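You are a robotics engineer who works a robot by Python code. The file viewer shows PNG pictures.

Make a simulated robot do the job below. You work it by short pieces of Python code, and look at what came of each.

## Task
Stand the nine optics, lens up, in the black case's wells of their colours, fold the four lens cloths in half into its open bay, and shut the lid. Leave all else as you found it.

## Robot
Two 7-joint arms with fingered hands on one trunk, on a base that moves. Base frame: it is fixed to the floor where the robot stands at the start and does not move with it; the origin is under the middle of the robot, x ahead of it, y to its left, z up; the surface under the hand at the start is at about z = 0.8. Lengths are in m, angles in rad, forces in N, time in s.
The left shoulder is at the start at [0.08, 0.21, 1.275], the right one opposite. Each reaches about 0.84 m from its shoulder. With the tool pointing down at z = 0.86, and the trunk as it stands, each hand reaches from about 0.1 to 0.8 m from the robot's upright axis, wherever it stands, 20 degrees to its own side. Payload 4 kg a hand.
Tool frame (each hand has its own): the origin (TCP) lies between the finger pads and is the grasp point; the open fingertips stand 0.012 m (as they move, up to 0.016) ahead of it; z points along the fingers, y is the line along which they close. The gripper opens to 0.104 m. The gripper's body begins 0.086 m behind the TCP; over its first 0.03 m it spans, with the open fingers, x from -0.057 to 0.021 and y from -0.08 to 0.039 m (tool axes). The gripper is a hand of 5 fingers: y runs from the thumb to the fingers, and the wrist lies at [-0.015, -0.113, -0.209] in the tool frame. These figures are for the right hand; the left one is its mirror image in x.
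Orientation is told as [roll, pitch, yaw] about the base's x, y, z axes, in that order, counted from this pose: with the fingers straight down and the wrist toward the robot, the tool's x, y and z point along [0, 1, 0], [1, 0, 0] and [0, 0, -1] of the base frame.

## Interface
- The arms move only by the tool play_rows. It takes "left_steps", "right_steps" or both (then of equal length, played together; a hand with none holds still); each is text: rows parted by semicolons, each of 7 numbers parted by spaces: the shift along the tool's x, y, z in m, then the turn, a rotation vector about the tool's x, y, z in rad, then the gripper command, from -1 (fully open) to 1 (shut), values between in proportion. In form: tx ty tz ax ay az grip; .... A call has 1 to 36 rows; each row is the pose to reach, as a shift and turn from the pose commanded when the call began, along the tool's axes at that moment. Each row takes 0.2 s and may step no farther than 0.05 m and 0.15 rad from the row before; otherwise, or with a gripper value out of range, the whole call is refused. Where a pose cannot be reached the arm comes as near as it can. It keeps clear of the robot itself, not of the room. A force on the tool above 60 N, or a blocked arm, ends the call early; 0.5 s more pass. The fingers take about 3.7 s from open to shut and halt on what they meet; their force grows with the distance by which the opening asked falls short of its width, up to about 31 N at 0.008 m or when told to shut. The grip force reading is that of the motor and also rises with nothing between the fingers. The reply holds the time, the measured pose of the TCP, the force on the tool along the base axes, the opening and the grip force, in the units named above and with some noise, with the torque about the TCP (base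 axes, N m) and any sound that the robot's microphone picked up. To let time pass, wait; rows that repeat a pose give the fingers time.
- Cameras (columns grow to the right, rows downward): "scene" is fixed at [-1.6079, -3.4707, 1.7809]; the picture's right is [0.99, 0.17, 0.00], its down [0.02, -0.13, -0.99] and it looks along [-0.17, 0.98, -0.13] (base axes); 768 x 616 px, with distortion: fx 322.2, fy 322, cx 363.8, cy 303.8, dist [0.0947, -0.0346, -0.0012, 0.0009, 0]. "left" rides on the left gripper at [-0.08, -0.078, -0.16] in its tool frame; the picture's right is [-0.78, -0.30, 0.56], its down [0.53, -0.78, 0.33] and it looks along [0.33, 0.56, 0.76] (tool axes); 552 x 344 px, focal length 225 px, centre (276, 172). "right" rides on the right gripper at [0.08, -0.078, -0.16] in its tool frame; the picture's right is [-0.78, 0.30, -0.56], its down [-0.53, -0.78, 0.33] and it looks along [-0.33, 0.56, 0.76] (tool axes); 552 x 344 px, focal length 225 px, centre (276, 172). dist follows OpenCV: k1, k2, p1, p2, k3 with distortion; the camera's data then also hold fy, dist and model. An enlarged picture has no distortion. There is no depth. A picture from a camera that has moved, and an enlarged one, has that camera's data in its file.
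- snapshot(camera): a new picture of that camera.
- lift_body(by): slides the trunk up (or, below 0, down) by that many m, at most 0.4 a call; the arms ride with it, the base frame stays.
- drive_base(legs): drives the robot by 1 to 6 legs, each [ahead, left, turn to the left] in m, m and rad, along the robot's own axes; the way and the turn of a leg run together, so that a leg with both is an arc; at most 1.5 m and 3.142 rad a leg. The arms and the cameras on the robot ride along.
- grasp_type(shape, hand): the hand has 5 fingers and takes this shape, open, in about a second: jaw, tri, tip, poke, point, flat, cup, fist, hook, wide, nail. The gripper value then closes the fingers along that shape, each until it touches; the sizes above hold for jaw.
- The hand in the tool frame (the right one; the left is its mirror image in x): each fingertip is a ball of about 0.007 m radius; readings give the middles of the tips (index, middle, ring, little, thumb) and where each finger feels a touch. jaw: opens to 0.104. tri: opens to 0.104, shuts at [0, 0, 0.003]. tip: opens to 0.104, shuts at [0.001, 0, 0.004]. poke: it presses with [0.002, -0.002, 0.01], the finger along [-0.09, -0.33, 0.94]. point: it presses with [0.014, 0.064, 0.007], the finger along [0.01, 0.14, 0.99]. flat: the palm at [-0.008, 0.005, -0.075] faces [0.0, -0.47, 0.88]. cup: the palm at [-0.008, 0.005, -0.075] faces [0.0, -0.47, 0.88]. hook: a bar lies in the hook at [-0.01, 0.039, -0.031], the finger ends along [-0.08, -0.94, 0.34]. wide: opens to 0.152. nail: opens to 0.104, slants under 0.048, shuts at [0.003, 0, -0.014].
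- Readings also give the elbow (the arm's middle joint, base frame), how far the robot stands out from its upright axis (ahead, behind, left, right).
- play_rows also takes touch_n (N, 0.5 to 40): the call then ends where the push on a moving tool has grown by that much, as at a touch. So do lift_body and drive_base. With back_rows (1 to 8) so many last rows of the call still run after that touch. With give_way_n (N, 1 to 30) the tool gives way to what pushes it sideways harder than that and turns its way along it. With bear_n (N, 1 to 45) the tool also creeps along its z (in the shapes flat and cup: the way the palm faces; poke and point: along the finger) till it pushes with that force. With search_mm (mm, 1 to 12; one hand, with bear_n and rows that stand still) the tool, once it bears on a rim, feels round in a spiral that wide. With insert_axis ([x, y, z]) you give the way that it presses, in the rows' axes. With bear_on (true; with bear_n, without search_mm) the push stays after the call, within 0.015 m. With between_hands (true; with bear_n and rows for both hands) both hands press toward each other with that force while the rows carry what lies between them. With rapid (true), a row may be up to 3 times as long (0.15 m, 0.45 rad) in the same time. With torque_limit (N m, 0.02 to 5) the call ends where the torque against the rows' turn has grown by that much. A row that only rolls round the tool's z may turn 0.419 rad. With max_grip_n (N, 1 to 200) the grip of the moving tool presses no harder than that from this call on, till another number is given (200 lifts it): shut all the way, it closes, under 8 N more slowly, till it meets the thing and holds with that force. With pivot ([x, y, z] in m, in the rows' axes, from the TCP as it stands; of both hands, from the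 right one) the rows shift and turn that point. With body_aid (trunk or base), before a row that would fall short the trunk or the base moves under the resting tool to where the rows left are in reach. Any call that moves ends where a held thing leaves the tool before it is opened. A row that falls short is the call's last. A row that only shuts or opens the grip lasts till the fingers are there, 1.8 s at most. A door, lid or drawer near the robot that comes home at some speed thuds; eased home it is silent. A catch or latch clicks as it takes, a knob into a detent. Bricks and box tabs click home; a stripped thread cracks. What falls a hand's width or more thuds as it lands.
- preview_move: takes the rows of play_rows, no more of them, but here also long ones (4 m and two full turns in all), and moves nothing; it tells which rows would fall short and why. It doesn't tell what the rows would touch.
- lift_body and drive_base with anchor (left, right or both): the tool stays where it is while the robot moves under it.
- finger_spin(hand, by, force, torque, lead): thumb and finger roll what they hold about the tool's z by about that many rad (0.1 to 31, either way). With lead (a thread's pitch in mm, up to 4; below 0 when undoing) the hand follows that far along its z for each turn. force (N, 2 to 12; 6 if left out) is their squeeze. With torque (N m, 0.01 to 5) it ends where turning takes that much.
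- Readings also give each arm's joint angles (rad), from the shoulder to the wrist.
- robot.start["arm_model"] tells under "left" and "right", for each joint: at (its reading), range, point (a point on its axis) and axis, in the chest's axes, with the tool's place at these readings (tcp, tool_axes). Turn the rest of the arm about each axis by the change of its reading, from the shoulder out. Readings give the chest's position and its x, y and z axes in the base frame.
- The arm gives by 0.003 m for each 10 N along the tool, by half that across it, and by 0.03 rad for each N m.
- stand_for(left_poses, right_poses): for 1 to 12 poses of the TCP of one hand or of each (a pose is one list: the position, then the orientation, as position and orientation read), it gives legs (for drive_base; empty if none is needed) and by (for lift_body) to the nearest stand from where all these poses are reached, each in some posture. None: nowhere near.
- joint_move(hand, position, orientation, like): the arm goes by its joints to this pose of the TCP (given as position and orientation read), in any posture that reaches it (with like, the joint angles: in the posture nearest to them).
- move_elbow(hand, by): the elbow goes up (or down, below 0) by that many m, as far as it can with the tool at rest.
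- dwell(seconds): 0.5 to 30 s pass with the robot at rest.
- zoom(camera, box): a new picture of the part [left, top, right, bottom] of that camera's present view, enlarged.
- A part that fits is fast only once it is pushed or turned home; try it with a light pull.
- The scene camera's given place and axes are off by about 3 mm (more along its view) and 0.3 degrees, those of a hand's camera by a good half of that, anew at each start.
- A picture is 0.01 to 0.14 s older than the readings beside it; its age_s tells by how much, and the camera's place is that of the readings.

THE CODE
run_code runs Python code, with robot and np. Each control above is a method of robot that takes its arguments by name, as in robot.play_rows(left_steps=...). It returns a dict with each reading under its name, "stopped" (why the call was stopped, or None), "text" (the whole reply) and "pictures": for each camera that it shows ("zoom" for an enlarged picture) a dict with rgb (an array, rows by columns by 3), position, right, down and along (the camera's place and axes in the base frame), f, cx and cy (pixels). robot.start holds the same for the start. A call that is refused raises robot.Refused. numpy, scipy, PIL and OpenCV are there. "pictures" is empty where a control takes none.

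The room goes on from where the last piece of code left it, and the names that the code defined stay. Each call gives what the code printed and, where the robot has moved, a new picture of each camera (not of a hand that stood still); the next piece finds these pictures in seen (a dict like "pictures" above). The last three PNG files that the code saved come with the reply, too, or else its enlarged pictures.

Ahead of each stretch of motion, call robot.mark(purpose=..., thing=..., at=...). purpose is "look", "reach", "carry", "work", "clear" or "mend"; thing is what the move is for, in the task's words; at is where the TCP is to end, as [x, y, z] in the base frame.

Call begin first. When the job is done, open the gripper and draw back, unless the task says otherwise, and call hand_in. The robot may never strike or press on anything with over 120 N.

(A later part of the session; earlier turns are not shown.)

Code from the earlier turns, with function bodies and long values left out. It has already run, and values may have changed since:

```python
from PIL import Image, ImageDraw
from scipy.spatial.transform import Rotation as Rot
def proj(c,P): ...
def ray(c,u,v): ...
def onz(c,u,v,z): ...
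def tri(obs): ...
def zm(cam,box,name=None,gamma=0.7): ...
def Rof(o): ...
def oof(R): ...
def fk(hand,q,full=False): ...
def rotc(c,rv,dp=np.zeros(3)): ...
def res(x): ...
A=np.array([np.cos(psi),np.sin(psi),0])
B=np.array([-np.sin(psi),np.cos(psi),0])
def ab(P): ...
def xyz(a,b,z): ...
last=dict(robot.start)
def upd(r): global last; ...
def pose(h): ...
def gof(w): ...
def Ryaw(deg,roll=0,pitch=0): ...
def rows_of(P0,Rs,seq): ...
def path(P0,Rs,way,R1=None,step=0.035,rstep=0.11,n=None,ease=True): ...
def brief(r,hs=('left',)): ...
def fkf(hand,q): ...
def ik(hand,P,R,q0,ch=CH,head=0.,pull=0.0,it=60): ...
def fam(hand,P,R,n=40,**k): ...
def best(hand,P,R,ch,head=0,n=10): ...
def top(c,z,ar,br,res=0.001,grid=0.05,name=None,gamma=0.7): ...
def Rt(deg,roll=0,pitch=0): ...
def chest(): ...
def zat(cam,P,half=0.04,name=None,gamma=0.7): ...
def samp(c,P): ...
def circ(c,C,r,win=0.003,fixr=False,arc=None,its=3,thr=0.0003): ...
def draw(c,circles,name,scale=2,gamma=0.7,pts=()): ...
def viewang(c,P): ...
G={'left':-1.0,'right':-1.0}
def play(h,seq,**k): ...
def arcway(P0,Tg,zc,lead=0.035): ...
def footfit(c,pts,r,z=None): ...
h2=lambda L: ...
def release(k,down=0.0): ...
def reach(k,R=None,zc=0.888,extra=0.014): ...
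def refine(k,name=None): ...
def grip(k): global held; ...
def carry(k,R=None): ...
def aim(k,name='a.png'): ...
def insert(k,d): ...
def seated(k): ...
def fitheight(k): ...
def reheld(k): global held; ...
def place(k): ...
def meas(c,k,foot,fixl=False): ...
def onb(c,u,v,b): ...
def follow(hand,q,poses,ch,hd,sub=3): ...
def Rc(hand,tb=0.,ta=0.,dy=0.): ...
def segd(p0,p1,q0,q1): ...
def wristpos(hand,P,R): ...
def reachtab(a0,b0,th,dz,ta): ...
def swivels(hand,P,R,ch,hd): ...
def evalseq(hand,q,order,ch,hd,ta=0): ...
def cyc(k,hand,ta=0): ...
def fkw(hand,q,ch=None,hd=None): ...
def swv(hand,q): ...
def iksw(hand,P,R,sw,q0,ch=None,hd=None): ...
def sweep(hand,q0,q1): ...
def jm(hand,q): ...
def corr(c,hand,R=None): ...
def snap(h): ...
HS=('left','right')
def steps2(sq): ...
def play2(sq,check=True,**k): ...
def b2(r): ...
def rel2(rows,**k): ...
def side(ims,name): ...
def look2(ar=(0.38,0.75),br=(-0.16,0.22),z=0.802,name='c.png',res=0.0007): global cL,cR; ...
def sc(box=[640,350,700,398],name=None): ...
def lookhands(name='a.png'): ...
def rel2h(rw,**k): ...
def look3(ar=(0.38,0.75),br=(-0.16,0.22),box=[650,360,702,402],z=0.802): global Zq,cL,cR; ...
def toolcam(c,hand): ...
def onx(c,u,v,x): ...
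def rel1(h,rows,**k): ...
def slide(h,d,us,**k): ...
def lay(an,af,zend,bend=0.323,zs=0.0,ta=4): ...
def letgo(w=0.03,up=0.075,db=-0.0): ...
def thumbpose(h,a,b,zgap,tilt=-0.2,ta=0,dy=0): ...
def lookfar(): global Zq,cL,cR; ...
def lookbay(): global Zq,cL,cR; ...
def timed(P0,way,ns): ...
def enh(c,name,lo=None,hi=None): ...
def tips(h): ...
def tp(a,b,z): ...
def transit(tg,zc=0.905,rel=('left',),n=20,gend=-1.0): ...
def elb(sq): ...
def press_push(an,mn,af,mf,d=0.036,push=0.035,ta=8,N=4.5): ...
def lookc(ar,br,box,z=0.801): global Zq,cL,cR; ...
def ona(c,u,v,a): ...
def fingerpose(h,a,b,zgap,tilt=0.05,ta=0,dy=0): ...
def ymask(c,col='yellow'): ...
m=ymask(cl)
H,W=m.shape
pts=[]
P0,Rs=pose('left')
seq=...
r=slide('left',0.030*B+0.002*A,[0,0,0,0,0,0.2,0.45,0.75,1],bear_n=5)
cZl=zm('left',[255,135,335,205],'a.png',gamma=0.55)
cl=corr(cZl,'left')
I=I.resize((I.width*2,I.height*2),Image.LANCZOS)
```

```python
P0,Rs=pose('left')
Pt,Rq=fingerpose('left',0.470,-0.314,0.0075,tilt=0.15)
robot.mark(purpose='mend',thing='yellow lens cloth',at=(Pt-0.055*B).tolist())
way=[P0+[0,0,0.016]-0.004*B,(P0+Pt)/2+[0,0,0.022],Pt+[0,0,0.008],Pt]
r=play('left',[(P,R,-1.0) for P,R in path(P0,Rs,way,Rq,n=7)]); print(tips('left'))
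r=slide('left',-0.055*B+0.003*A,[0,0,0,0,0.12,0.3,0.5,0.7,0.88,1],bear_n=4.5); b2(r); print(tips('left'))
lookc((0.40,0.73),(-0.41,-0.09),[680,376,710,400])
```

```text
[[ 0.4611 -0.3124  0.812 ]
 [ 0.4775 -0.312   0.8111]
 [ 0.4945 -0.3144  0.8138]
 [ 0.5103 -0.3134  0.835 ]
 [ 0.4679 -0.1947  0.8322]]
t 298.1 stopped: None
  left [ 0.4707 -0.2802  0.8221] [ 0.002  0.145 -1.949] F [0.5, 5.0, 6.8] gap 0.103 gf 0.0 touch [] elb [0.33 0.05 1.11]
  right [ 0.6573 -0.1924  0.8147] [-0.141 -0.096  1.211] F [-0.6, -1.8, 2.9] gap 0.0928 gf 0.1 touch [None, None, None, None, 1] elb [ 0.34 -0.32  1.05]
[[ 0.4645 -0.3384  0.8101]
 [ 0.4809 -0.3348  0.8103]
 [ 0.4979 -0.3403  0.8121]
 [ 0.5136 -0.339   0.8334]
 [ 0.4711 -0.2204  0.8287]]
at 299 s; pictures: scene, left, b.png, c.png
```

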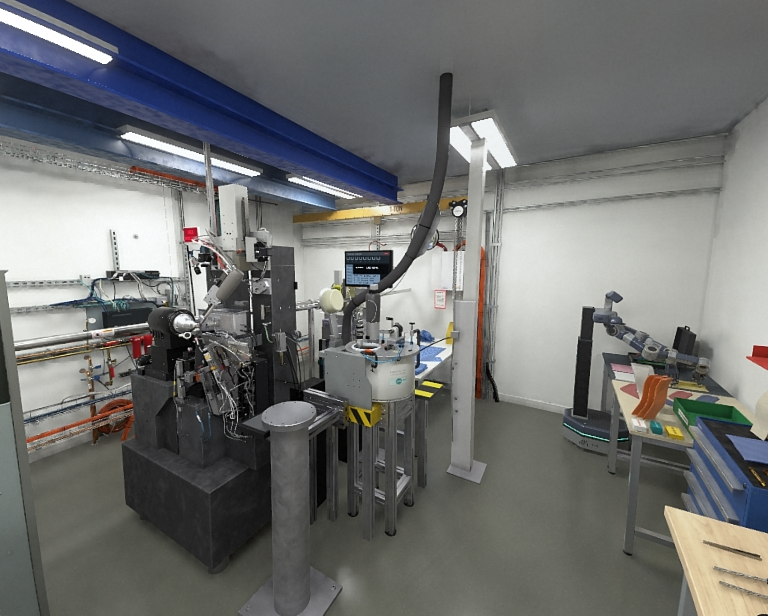

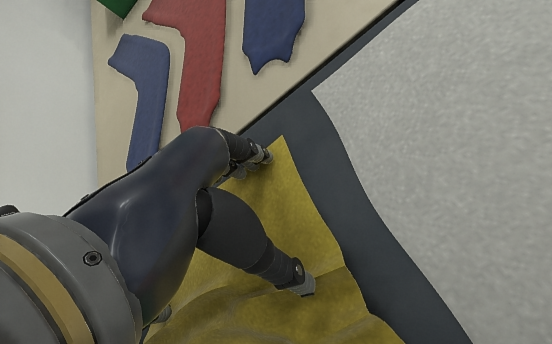

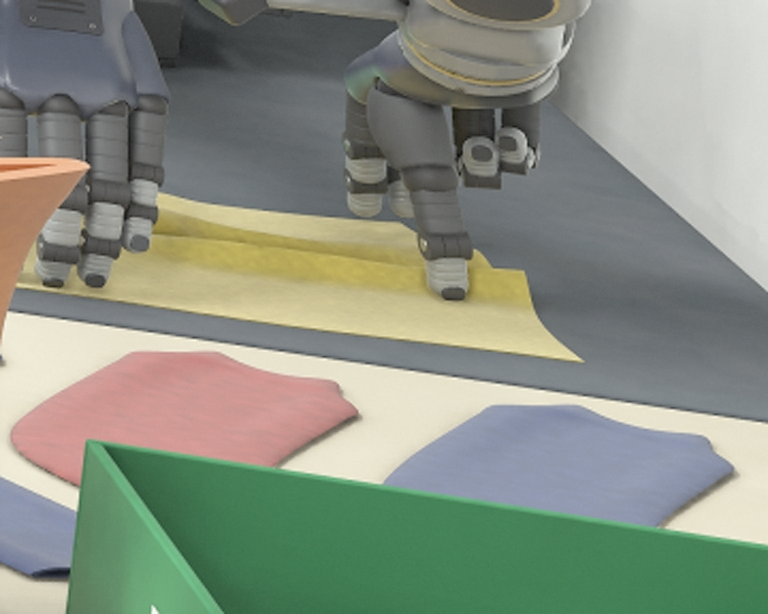

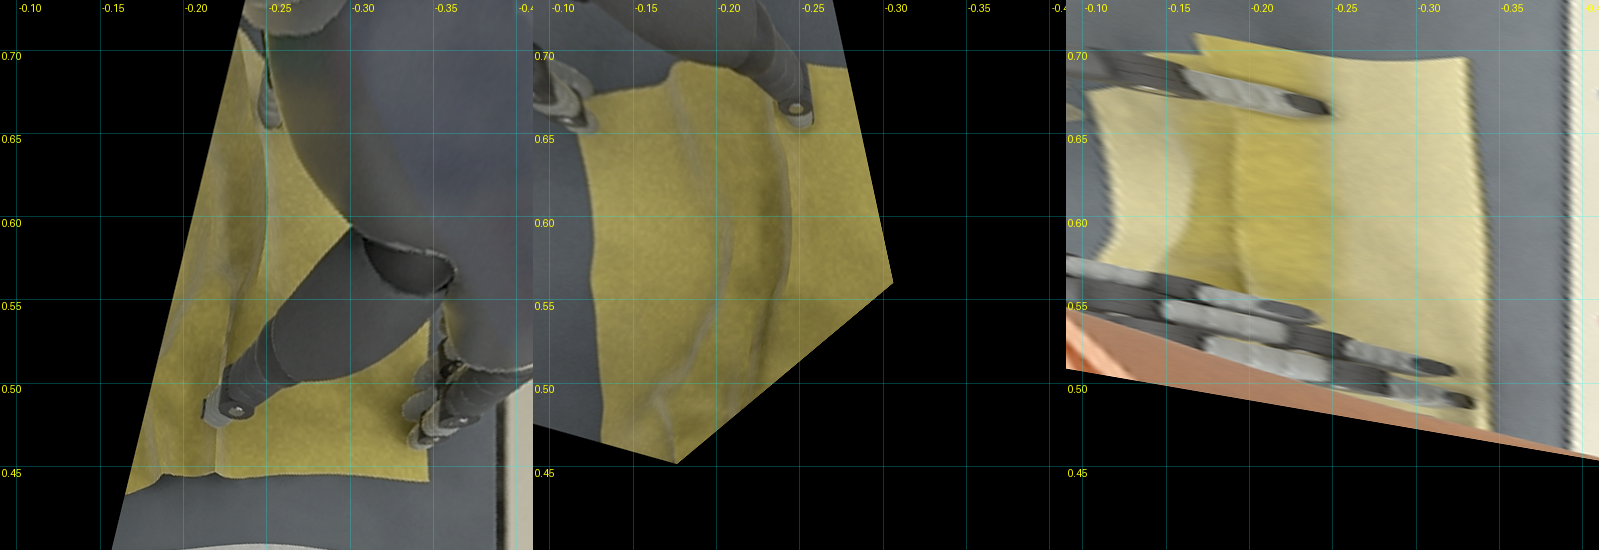

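```python
print(r['text'])
cZl=zm('left',[260,200,420,344],'a.png',gamma=0.55); I=Image.open('a.png'); I=I.resize((I.width*2,I.height*2),Image.LANCZOS); I.save('a.png')
```

```text
t: 298.1
left_position: [0.3345, -0.4338, 0.8221]
left_orientation: [0.002, 0.145, -1.949]
left_ft_force: [0.5, 5.0, 6.8]
left_torque: [-0.27, 0.17, -0.06]
left_finger_gap: 0.103
left_grasp_force: 0.0
left_shape: jaw
left_fingertips: [[-0.0061, 0.0593, 0.0035], [0.0103, 0.0557, 0.0038], [0.0273, 0.0609, 0.0013], [0.043, 0.0565, -0.0196], [0.0003, -0.0601, 0.0021]]
left_joint angles: [-0.901, 1.339, -1.375, 0.056, 1.702, -0.956, -0.752]
left_elbow: [0.328, -0.072, 1.108]
left hand out of reach, approached as far as the arm can: row 8 (row 8: joint 4 at its end (1 is at the shoulder); short by 0.011 m and 0.0 rad)
right_position: [0.5403, -0.4209, 0.8147]
right_orientation: [-0.141, -0.096, 1.211]
right_ft_force: [-0.6, -1.8, 2.9]
right_torque: [-0.1, -0.08, 0.06]
right_finger_gap: 0.0928
right_grasp_force: 0.1
right_shape: tri
right_fingertips: [[0.0097, 0.057, 0.0031], [-0.009, 0.0591, 0.0044], [-0.0257, -0.0071, -0.0548], [-0.0372, -0.0081, -0.0629], [0.0015, -0.0578, 0.0008]]
right_touch: [-, -, -, -, [0.005, -0.0637, 0.008]]
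right_joint angles: [0.609, 1.148, -1.189, 0.578, 1.792, -1.403, -1.836]
right_elbow: [0.203, -0.424, 1.051]
left joints allow a turn about the tool's z of: [0.0, -0.873]
trunk travel left (down, up): [-0.555, 0.285]
robot x, y, heading: [0.0759, 0.0361, -0.385]
stands out: [0.65, 0.27, 0.3, 0.45]
chest position: [0.0761, 0.0356, 1.1806]
chest axes: [[0.9277, -0.3733, -0.002], [0.3733, 0.9277, 0.0004], [0.0017, -0.0011, 1.0]]
at 301 s; pictures: a.png
```

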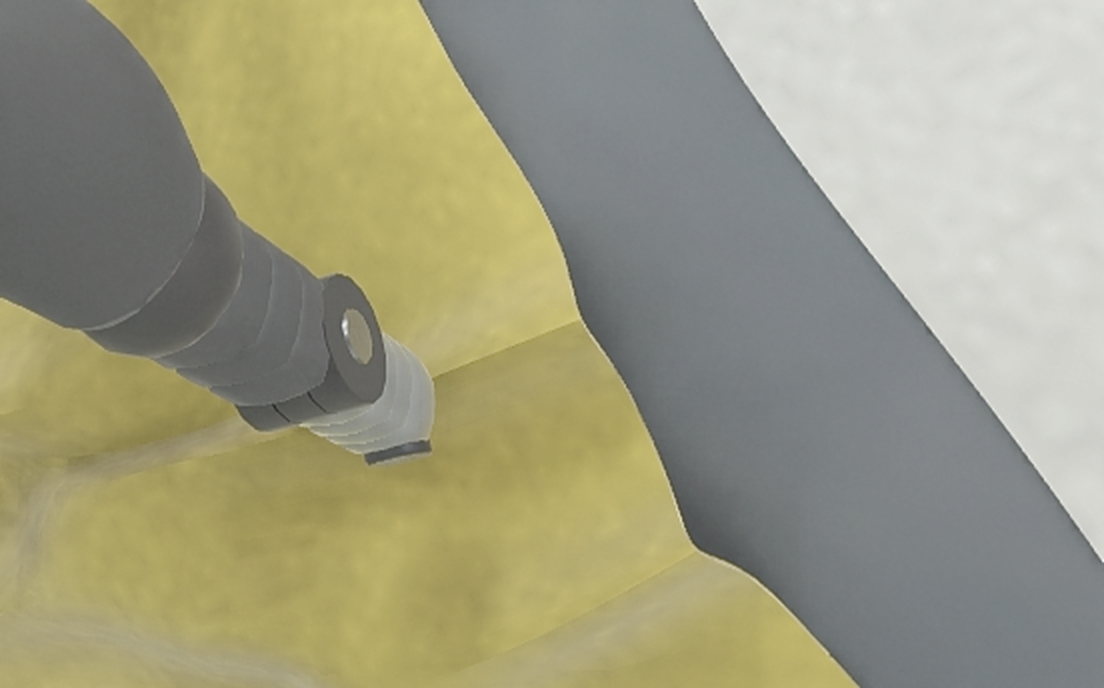

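```python
P0,Rs=pose('left')
Pt,Rq=thumbpose('left',0.468,-0.150,0.020,tilt=-0.14)
robot.mark(purpose='mend',thing='yellow lens cloth',at=(Pt+0.04*B-[0,0,0.02]).tolist())
way=[P0+[0,0,0.018]+0.008*B,(P0+Pt)/2+[0,0,0.018],Pt]
r=play('left',[(P,R,-1.0) for P,R in path(P0,Rs,way,Rq,n=6)]); print(tips('left')); b2(r)
cL=snap('left'); I0=top(cL,0.801,(0.40,0.73),(-0.39,-0.06),res=0.0006)
Pt,Rq=thumbpose('left',0.468,-0.150,0.003,tilt=-0.14); P0,Rs=pose('left')
r=play('left',[(P,R,-1.0) for P,R in path(P0,Rs,[Pt],Rq,n=2)]); print(tips('left'))
r=slide('left',0.040*B+0.004*A,[0,0,0,0,0.15,0.4,0.65,0.85,1],bear_n=4.5); b2(r); print(tips('left'))
cL,cR=snap('left'),snap('right')
side([I0]+[top(c,0.801,(0.40,0.73),(-0.39,-0.06),res=0.0006) for c in(cL,cR)],'c.png')
```

```text
[[ 0.4602 -0.2678  0.8411]
 [ 0.4773 -0.2678  0.8413]
 [ 0.4936 -0.2691  0.8433]
 [ 0.5094 -0.2622  0.8634]
 [ 0.4666 -0.1499  0.8279]]
t 302.3 stopped: None
  left [ 0.4663 -0.2085  0.8373] [-0.005 -0.122 -1.948] F [-0.6, 0.7, 0.1] gap 0.1041 gf 0.0 touch [] elb [0.41 0.22 1.07]
  right [ 0.6573 -0.1924  0.815 ] [-0.141 -0.098  1.211] F [-1.3, 0.3, 4.5] gap 0.0932 gf 0.1 touch [] elb [ 0.34 -0.32  1.05]
[[ 0.462  -0.2672  0.8273]
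 [ 0.4791 -0.2672  0.8276]
 [ 0.4954 -0.2683  0.8297]
 [ 0.5111 -0.2608  0.8497]
 [ 0.4678 -0.1497  0.8112]]
t 305.7 stopped: None
  left [ 0.4719 -0.1715  0.8184] [ 0.    -0.143 -1.943] F [-2.3, -5.0, 5.1] gap 0.0959 gf 0.0 touch [] elb [0.41 0.26 1.05]
  right [ 0.6571 -0.1926  0.8149] [-0.141 -0.098  1.21 ] F [-0.6, 1.2, 3.5] gap 0.0928 gf 0.1 touch [None, None, None, None, 1] elb [ 0.34 -0.32  1.05]
[[ 0.4661 -0.2308  0.8234]
 [ 0.4832 -0.2307  0.8237]
 [ 0.4995 -0.2319  0.8258]
 [ 0.5151 -0.2245  0.8459]
 [ 0.4714 -0.114   0.8094]]
at 306 s; pictures: scene, left, c.png
```

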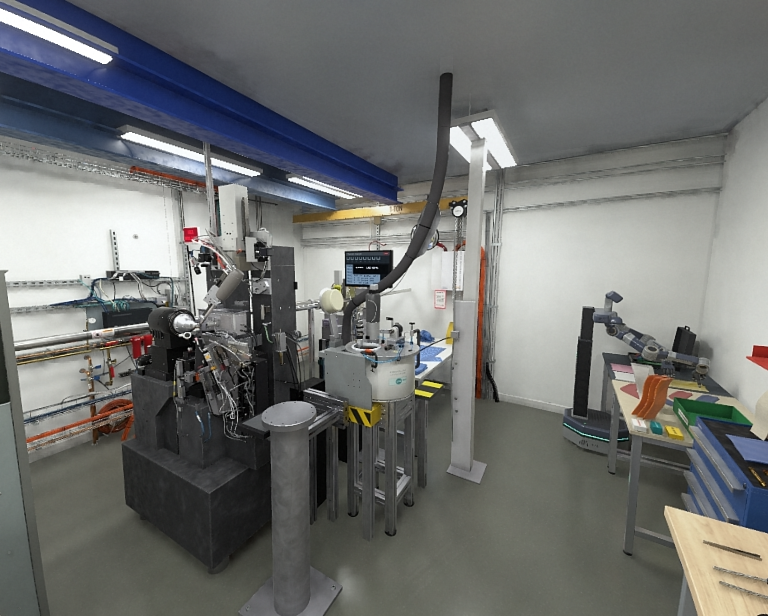

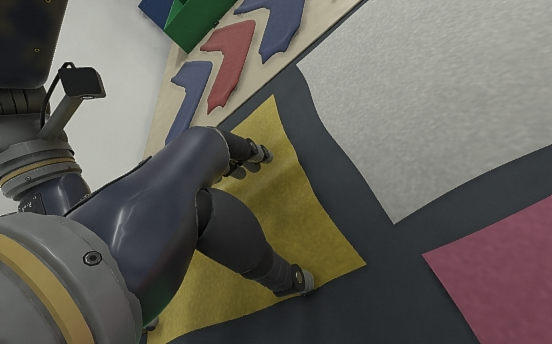

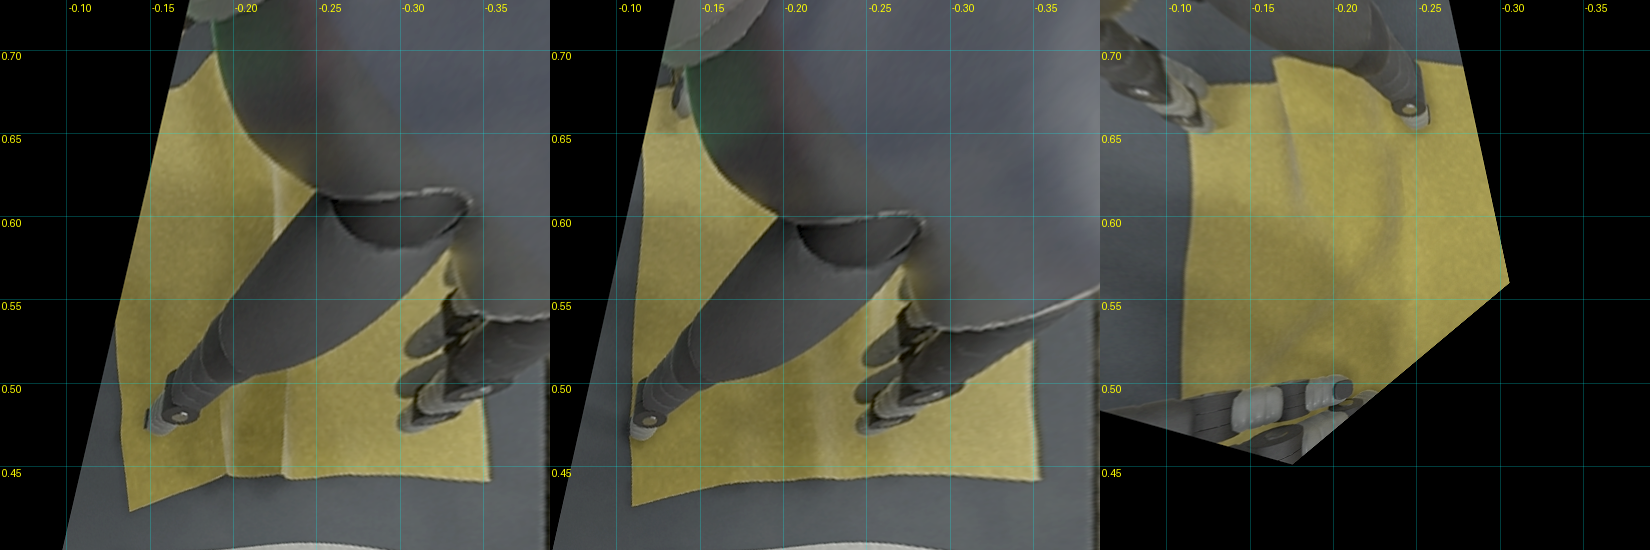

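```python
def big(c,name,gamma=0.6,s=2):
    I=Image.fromarray((255*(c['rgb']/255.)**gamma).astype('u1')); I=I.resize((int(I.width*s),int(I.height*s)),Image.LANCZOS); I.save(name)
cZr=zm('right',[140,130,330,344]); big(cZr,'a.png')
cZl=zm('left',[240,90,400,280]); big(cZl,'b.png')
Zq=sc([680,376,710,400],'c.png')
```

```text
at 309 s; pictures: a.png, b.png, c.png
```

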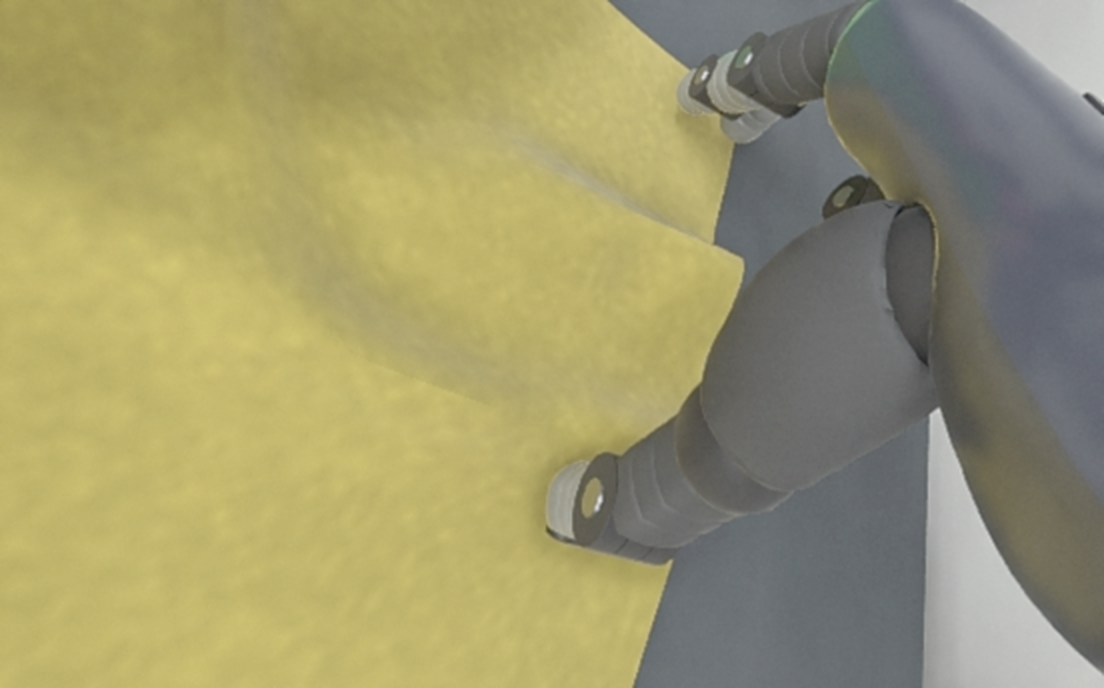

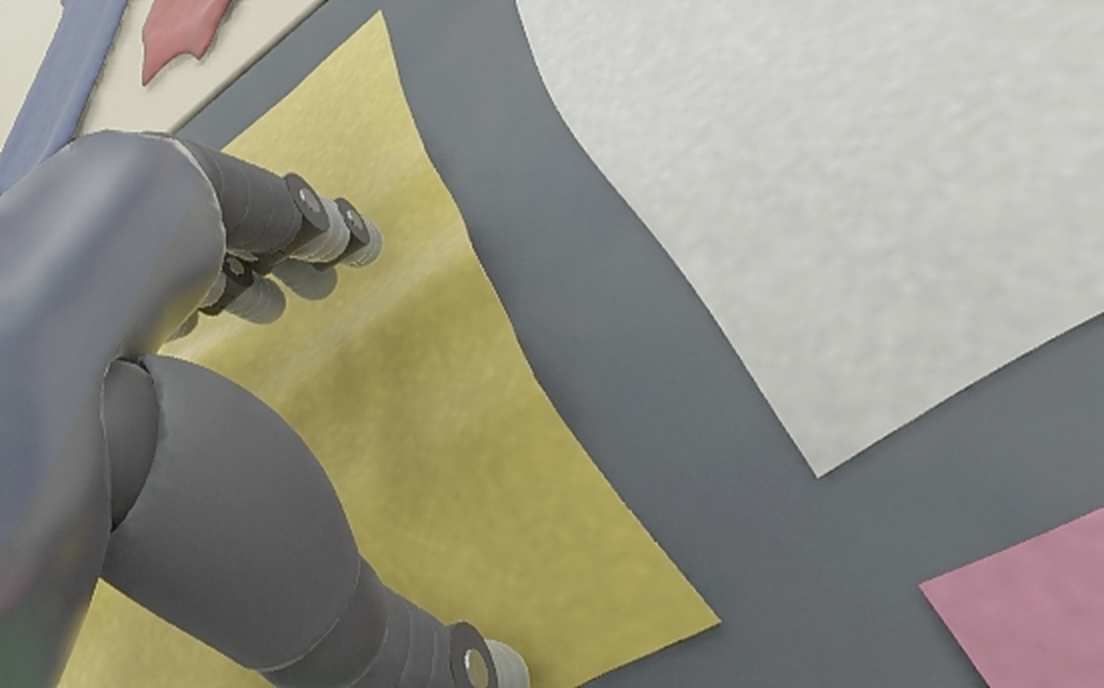

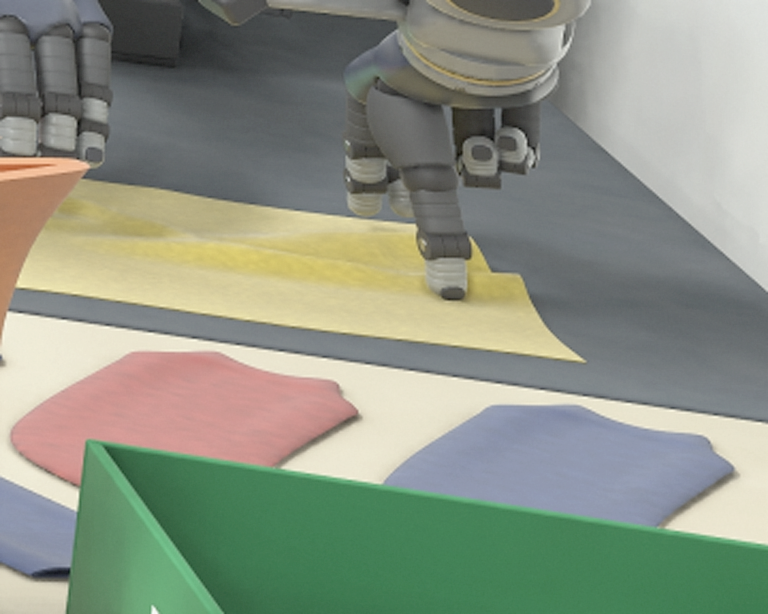

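```python
sq={}
P0,Rs=pose('left'); Pt,Rq=fingerpose('left',0.472,-0.249,0.010,tilt=0.08)
sq['left']=[(P,R,-1.0) for P,R in path(P0,Rs,[P0+[0,0,0.012],Pt],Rq,n=5)]
P0,Rs=pose('right'); Rq=Rc('right',ta=8)@Rot.from_rotvec([-0.02,0,0]).as_matrix()
Pt=xyz(0.657,-0.235,0.809+0.016)-Rq@np.array([0,-0.0495,0.004])
pp=path(P0,Rs,[P0+[0,0,0.014],Pt],Rq,n=5)
sq['right']=[(P,R,g) for (P,R),g in zip(pp,[-1,-1,gof(0.095),gof(0.085),gof(0.085)])]
for h in HS: sq[h].append(sq[h][-1])
robot.mark(purpose='work',thing='yellow lens cloth',at=(Pt+0.03*B-[0,0,0.015]).tolist())
r=play2(sq); b2(r)
for h in HS: print(tips(h))
lookc((0.40,0.73),(-0.39,-0.06),[680,376,710,400])
```

```text
t 311.3 stopped: None
  left [ 0.4698 -0.1872  0.8227] [-0.002  0.078 -1.951] F [0.5, 0.5, -0.3] gap 0.1041 gf 0.0 touch [] elb [0.41 0.2  1.08]
  right [ 0.6559 -0.1856  0.8278] [-0.14  -0.023  1.196] F [-0.2, 0.6, 0.5] gap 0.0835 gf 0.2 touch [] elb [ 0.34 -0.33  1.05]
[[ 0.4635 -0.246   0.8146]
 [ 0.4806 -0.2462  0.8149]
 [ 0.4969 -0.2479  0.8166]
 [ 0.5127 -0.2452  0.8378]
 [ 0.4695 -0.1283  0.8251]]
[[ 0.6476 -0.137   0.8241]
 [ 0.6651 -0.1368  0.8263]
 [ 0.6737 -0.194   0.8855]
 [ 0.6834 -0.1954  0.8946]
 [ 0.6565 -0.235   0.8244]]
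at 311 s; pictures: scene, right, left, b.png, c.png
```

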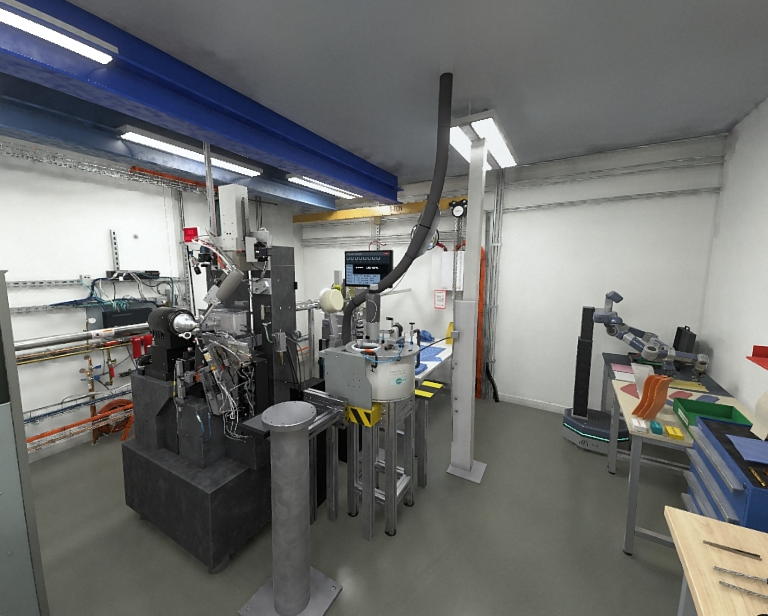

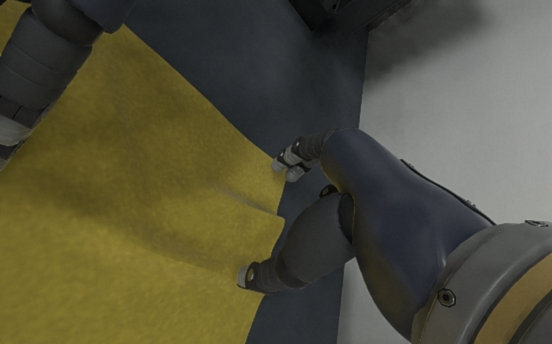

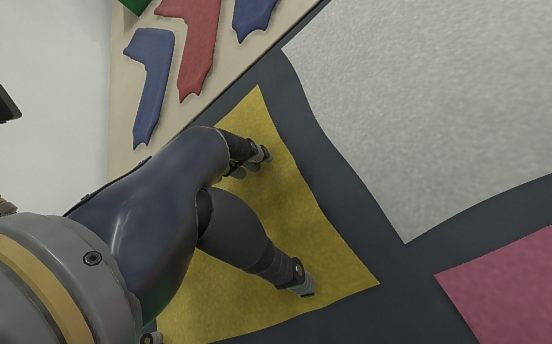

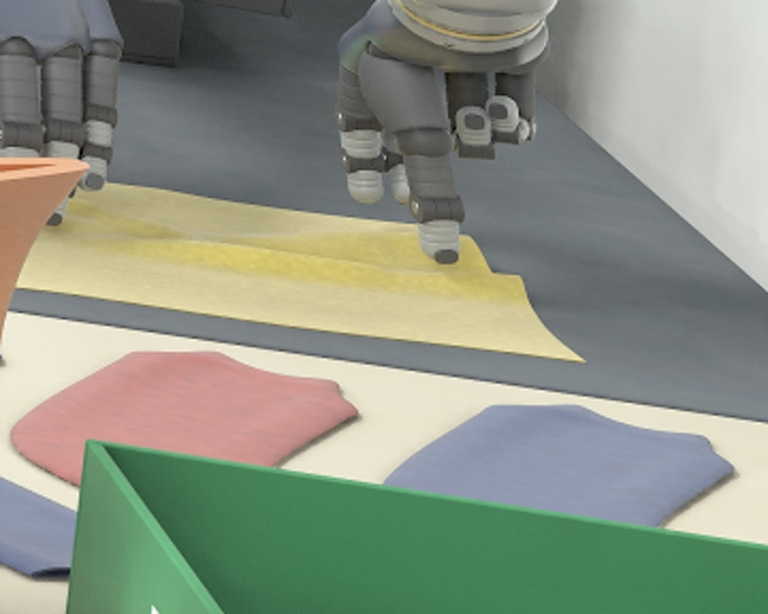

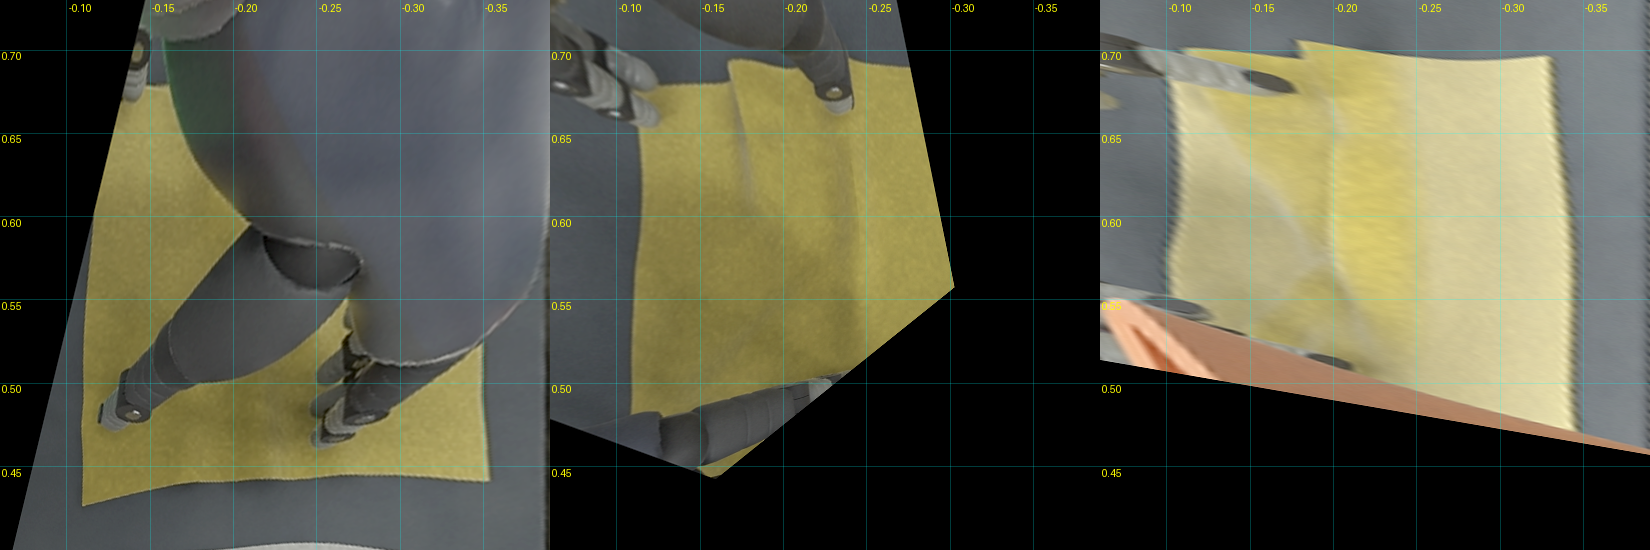

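```python
dz={'left':-0.003,'right':-0.0135}
sq={h:[(pose(h)[0]+[0,0,dz[h]*u],pose(h)[1],G[h]) for u in (0.6,1)] for h in HS}
play2(sq,check=False)
us=[0,0,0,0,0,0.2,0.45,0.75,1]
sq={h:[(pose(h)[0]+0.030*u*B,pose(h)[1],G[h]) for u in us] for h in HS}
r=play2(sq,check=False,bear_n=5); b2(r)
for h in HS: print(tips(h)[[0,1,4]])
lookc((0.40,0.73),(-0.39,-0.06),[680,376,710,400])
cZl=zm('left',[240,100,390,260]); big(cZl,'a.png')
```

```text
t 314.6 stopped: None
  left [ 0.4695 -0.1597  0.8167] [ 0.     0.061 -1.951] F [-2.2, -4.1, 3.1] gap 0.1041 gf 0.0 touch [] elb [0.41 0.23 1.07]
  right [ 0.6571 -0.1568  0.8117] [-0.141 -0.019  1.194] F [-1.1, -1.9, 4.6] gap 0.0866 gf 0.1 touch [] elb [ 0.34 -0.32  1.04]
[[ 0.4632 -0.2187  0.8096]
 [ 0.4793 -0.2203  0.8095]
 [ 0.4691 -0.1008  0.8181]]
[[ 0.6489 -0.1082  0.8078]
 [ 0.6664 -0.1081  0.81  ]
 [ 0.6582 -0.2094  0.808 ]]
at 315 s; pictures: scene, right, left, b.png, c.png, a.png
```

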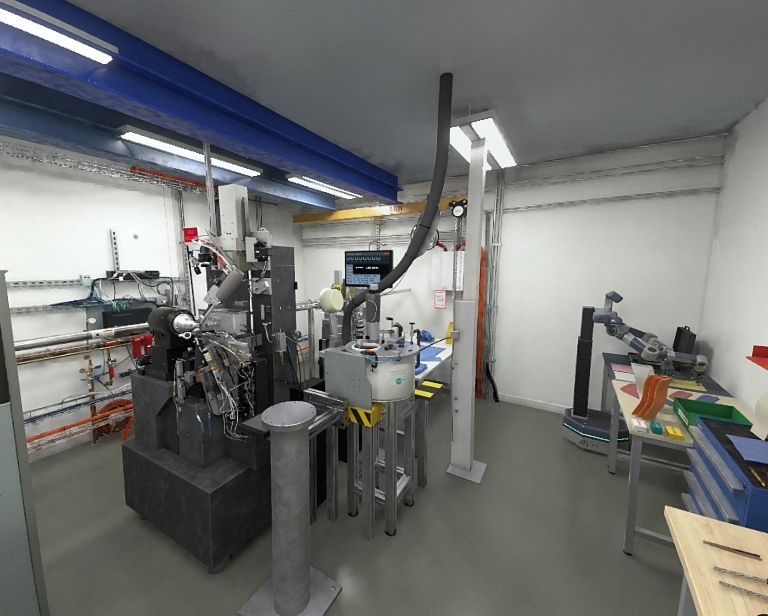

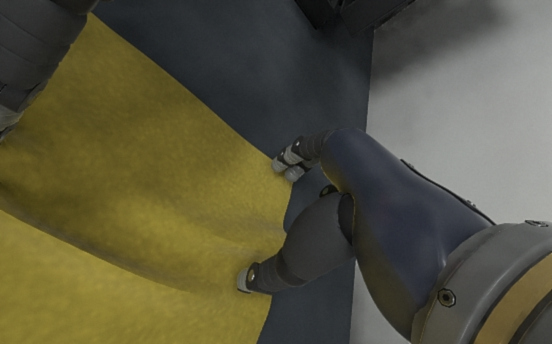

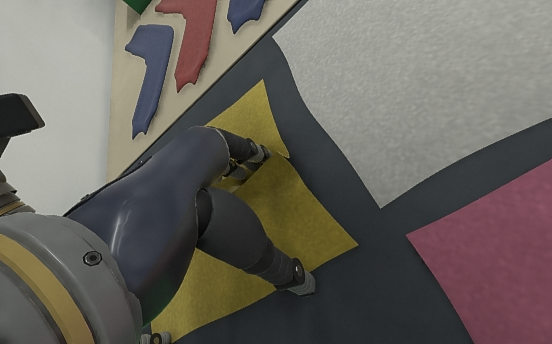

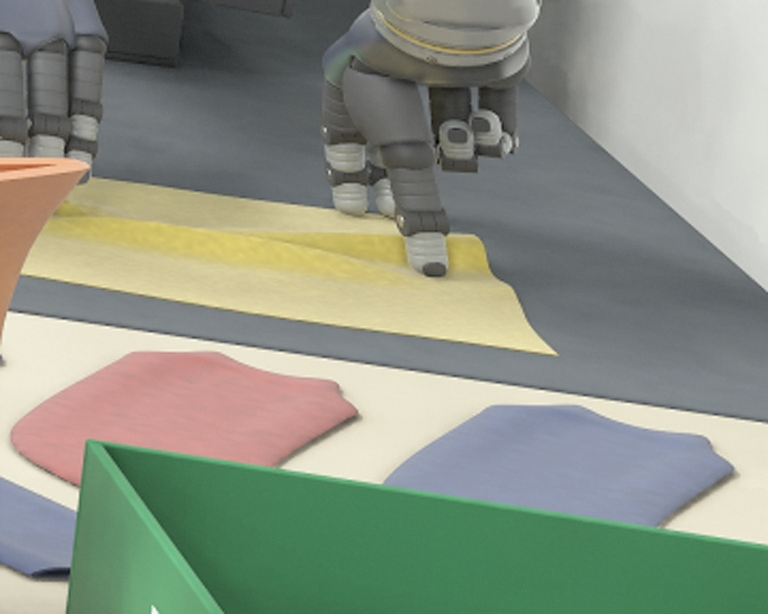

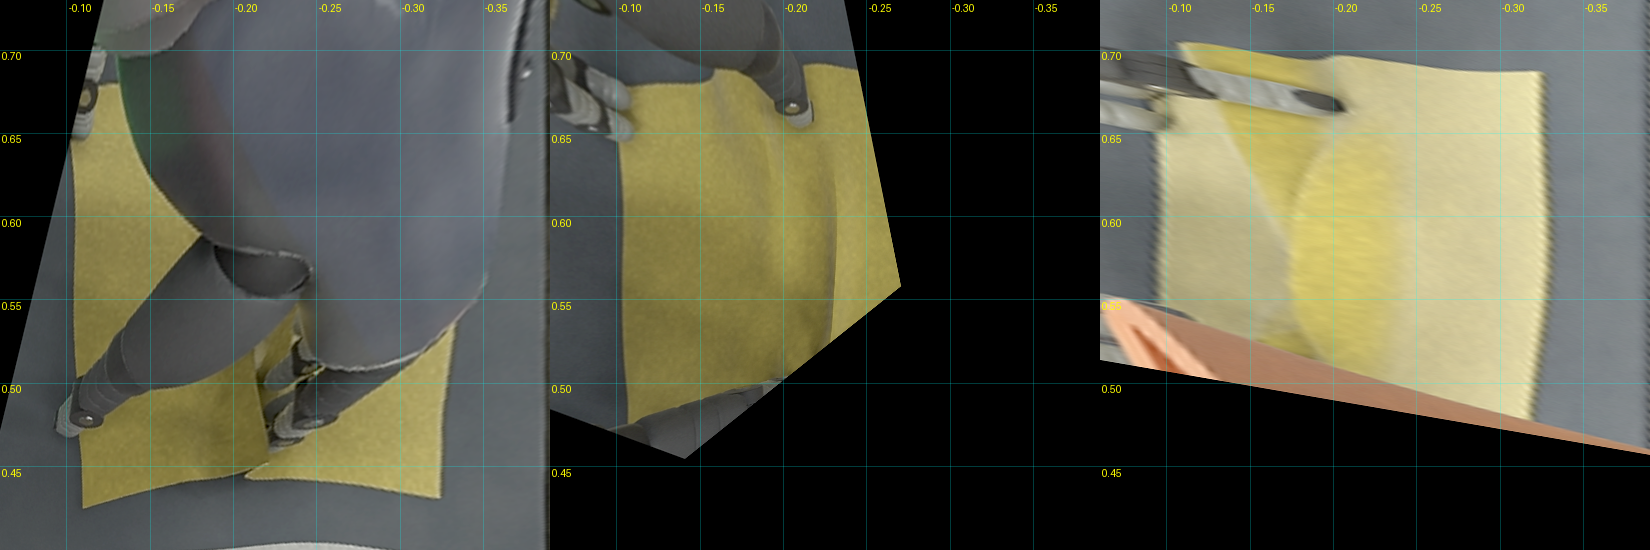

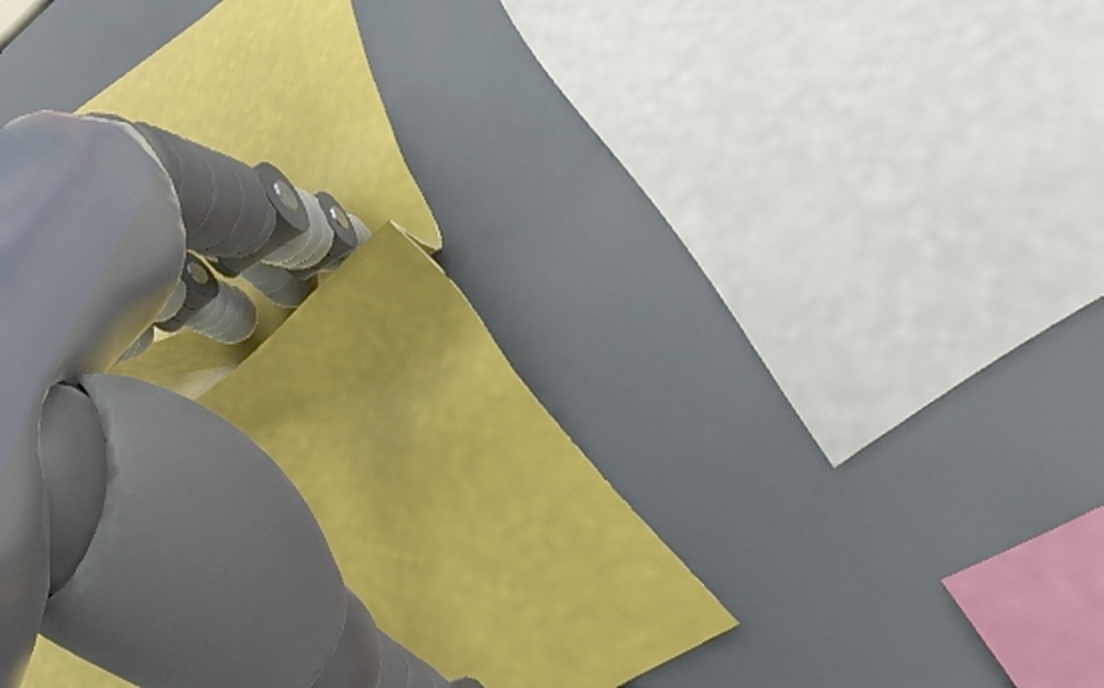

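```python
P0,Rs=pose('right')
Pt,Rq=fingerpose('right',0.661,-0.174,0.006,tilt=0.10,ta=6)
robot.mark(purpose='work',thing='yellow lens cloth',at=(Pt-0.027*B).tolist())
way=[P0+[0,0,0.02]-0.003*B,(P0+Pt)/2+[0,0,0.024],Pt+[0,0,0.016],Pt]
pp=path(P0,Rs,way,Rq,n=8)
r=play('right',[(P,R,G['right'] if i<1 else -1.0) for i,(P,R) in enumerate(pp)]); print(tips('right')[[0,1,4]])
cR=snap('right'); I0=top(cR,0.801,(0.40,0.73),(-0.39,-0.06),res=0.0006)
r=slide('right',-0.027*B,[0,0,0,0,0,0.2,0.45,0.75,1],bear_n=4.5); b2(r); print(tips('right')[[0,1,4]])
cR=snap('right'); Zq=sc([680,376,710,400],'b.png')
side([I0]+[top(c,0.801,(0.40,0.73),(-0.39,-0.06),res=0.0006) for c in(cR,Zq)],'c.png')
cZr=zm('right',[150,110,330,300]); big(cZr,'a.png')
```

```text
[[ 0.6497 -0.1717  0.8118]
 [ 0.6663 -0.1725  0.8131]
 [ 0.6572 -0.2898  0.8248]]
t 319.2 stopped: None
  left [ 0.4695 -0.1587  0.8171] [ 0.     0.063 -1.951] F [-3.4, 0.0, 4.6] gap 0.1041 gf 0.0 touch [] elb [0.41 0.23 1.07]
  right [ 0.658  -0.2563  0.8157] [-0.105  0.08   1.185] F [1.2, 1.5, 2.9] gap 0.1022 gf 0.1 touch [] elb [ 0.35 -0.33  1.07]
[[ 0.6506 -0.1976  0.8069]
 [ 0.6675 -0.1969  0.8089]
 [ 0.6577 -0.3159  0.8189]]
at 319 s; pictures: scene, right, b.png, c.png, a.png
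```

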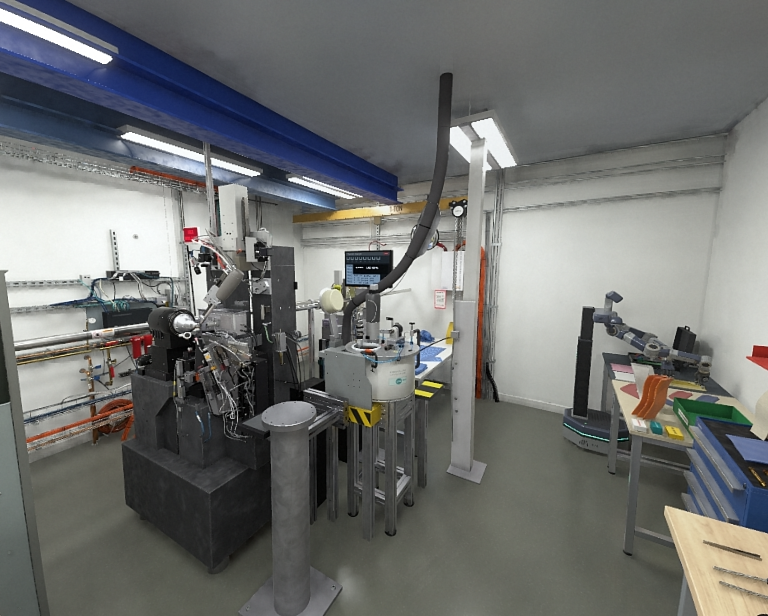

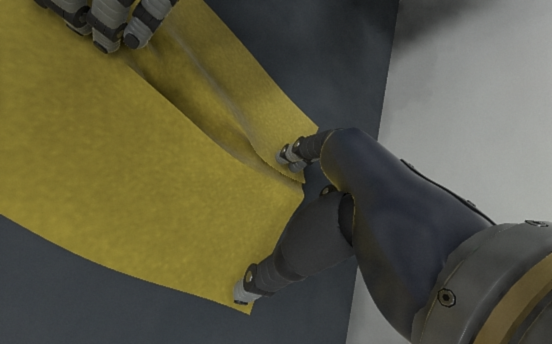

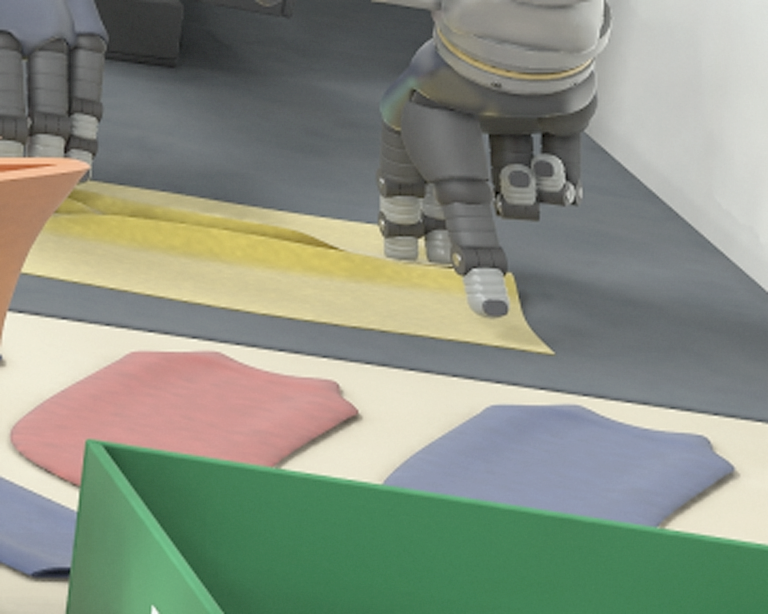

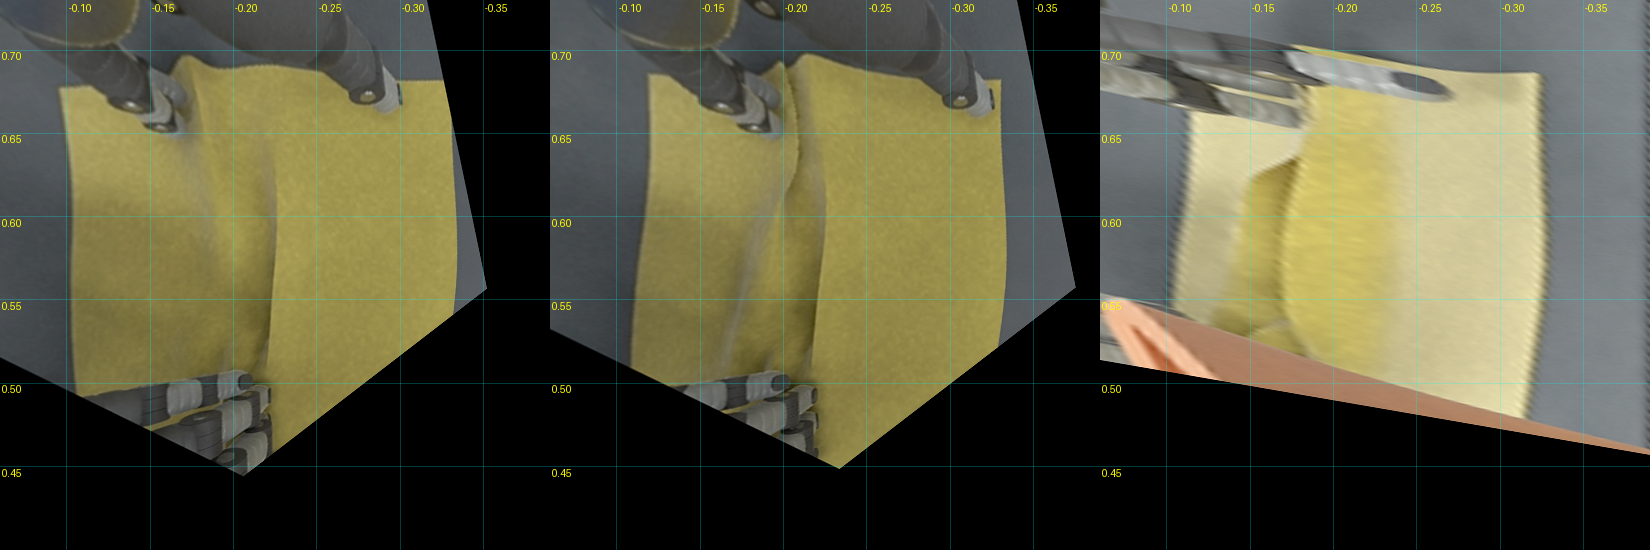

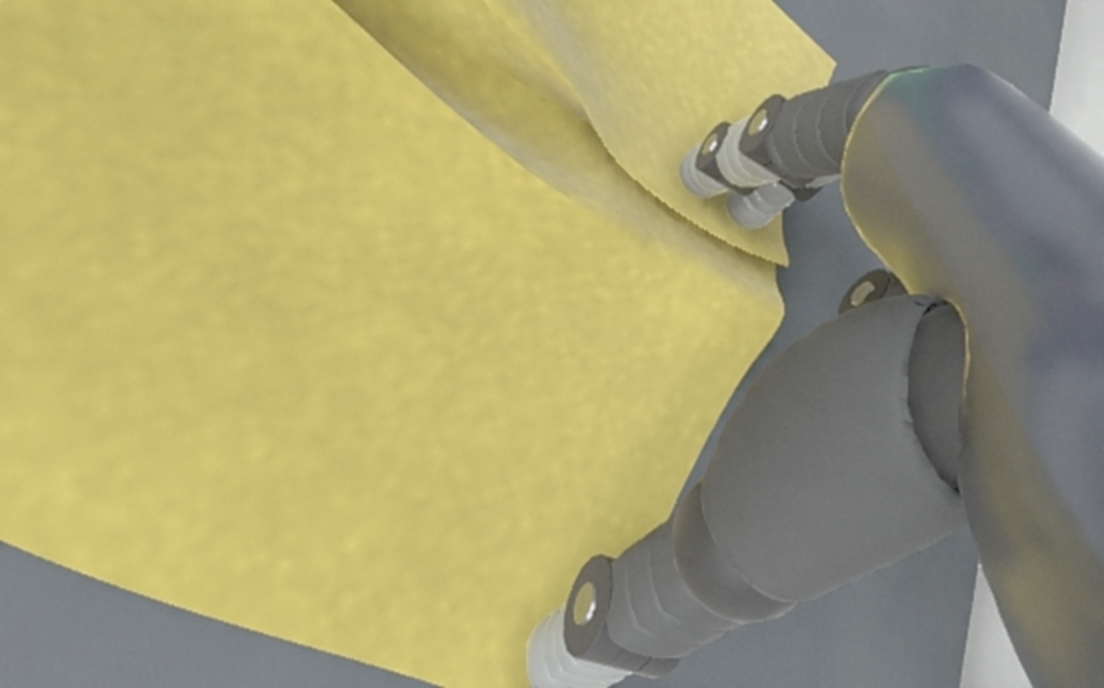

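```python
def narrow(side,w1=0.056,up=0.008,n=9,back=0.002):
    "narrow the opening with the pushing side at rest; side[h]=+1 if that side lies toward +b"
    sq={}
    for h in HS:
        P0,Rs=pose(h); s=[(P0+[0,0,up],Rs,-1.0)]
        for i in range(1,n+1):
            w=0.104+(w1-0.104)*i/n
            s.append((P0+[0,0,up]+side[h]*((0.104-w)/2+back*min(1,i/3))*B,Rs,gof(w)))
        sq[h]=s
    return play2(sq)
robot.mark(purpose='reach',thing='yellow lens cloth',at=xyz(0.658,-0.213,0.816).tolist())
r=narrow({'left':-1,'right':1}); b2(r)
for h in HS: print(tips(h)[[0,1,4]], last[h+'_fingertips'])
cL,cR=snap('left'),snap('right')
side([top(c,0.801,(0.40,0.73),(-0.39,-0.06),res=0.0006) for c in(cL,cR)],'c.png')
cZr=zm('right',[190,140,330,290]); big(cZr,'a.png',s=1.5); cZl=zm('left',[220,130,360,280]); big(cZl,'b.png',s=1.5)
```

```text
t 321.8 stopped: None
  left [ 0.4695 -0.1831  0.8217] [-0.002  0.079 -1.951] F [-1.0, 3.6, -1.1] gap 0.0554 gf 0.1 touch [] elb [0.41 0.2  1.08]
  right [ 0.6578 -0.2318  0.8212] [-0.101  0.093  1.183] F [-1.0, 0.0, -2.2] gap 0.0554 gf 0.0 touch [] elb [ 0.35 -0.33  1.06]
[[ 0.4626 -0.2165  0.815 ]
 [ 0.4806 -0.2175  0.8152]
 [ 0.4698 -0.1483  0.8218]] [[-0.0068, 0.0338, 0.0041], [0.0112, 0.0347, 0.0038], [0.0277, 0.0356, 0.0009], [0.0432, 0.0374, -0.0121], [0.0002, -0.0347, 0.0026]]
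[[ 0.6505 -0.1959  0.8127]
 [ 0.6675 -0.1974  0.8146]
 [ 0.6582 -0.2664  0.8217]] [[0.0082, 0.0365, 0.0043], [-0.0089, 0.035, 0.0043], [-0.0257, -0.0071, -0.0548], [-0.0362, -0.0085, -0.0611], [-0.0005, -0.0345, 0.0028]]
at 322 s; pictures: scene, right, left, c.png, a.png, b.png
```

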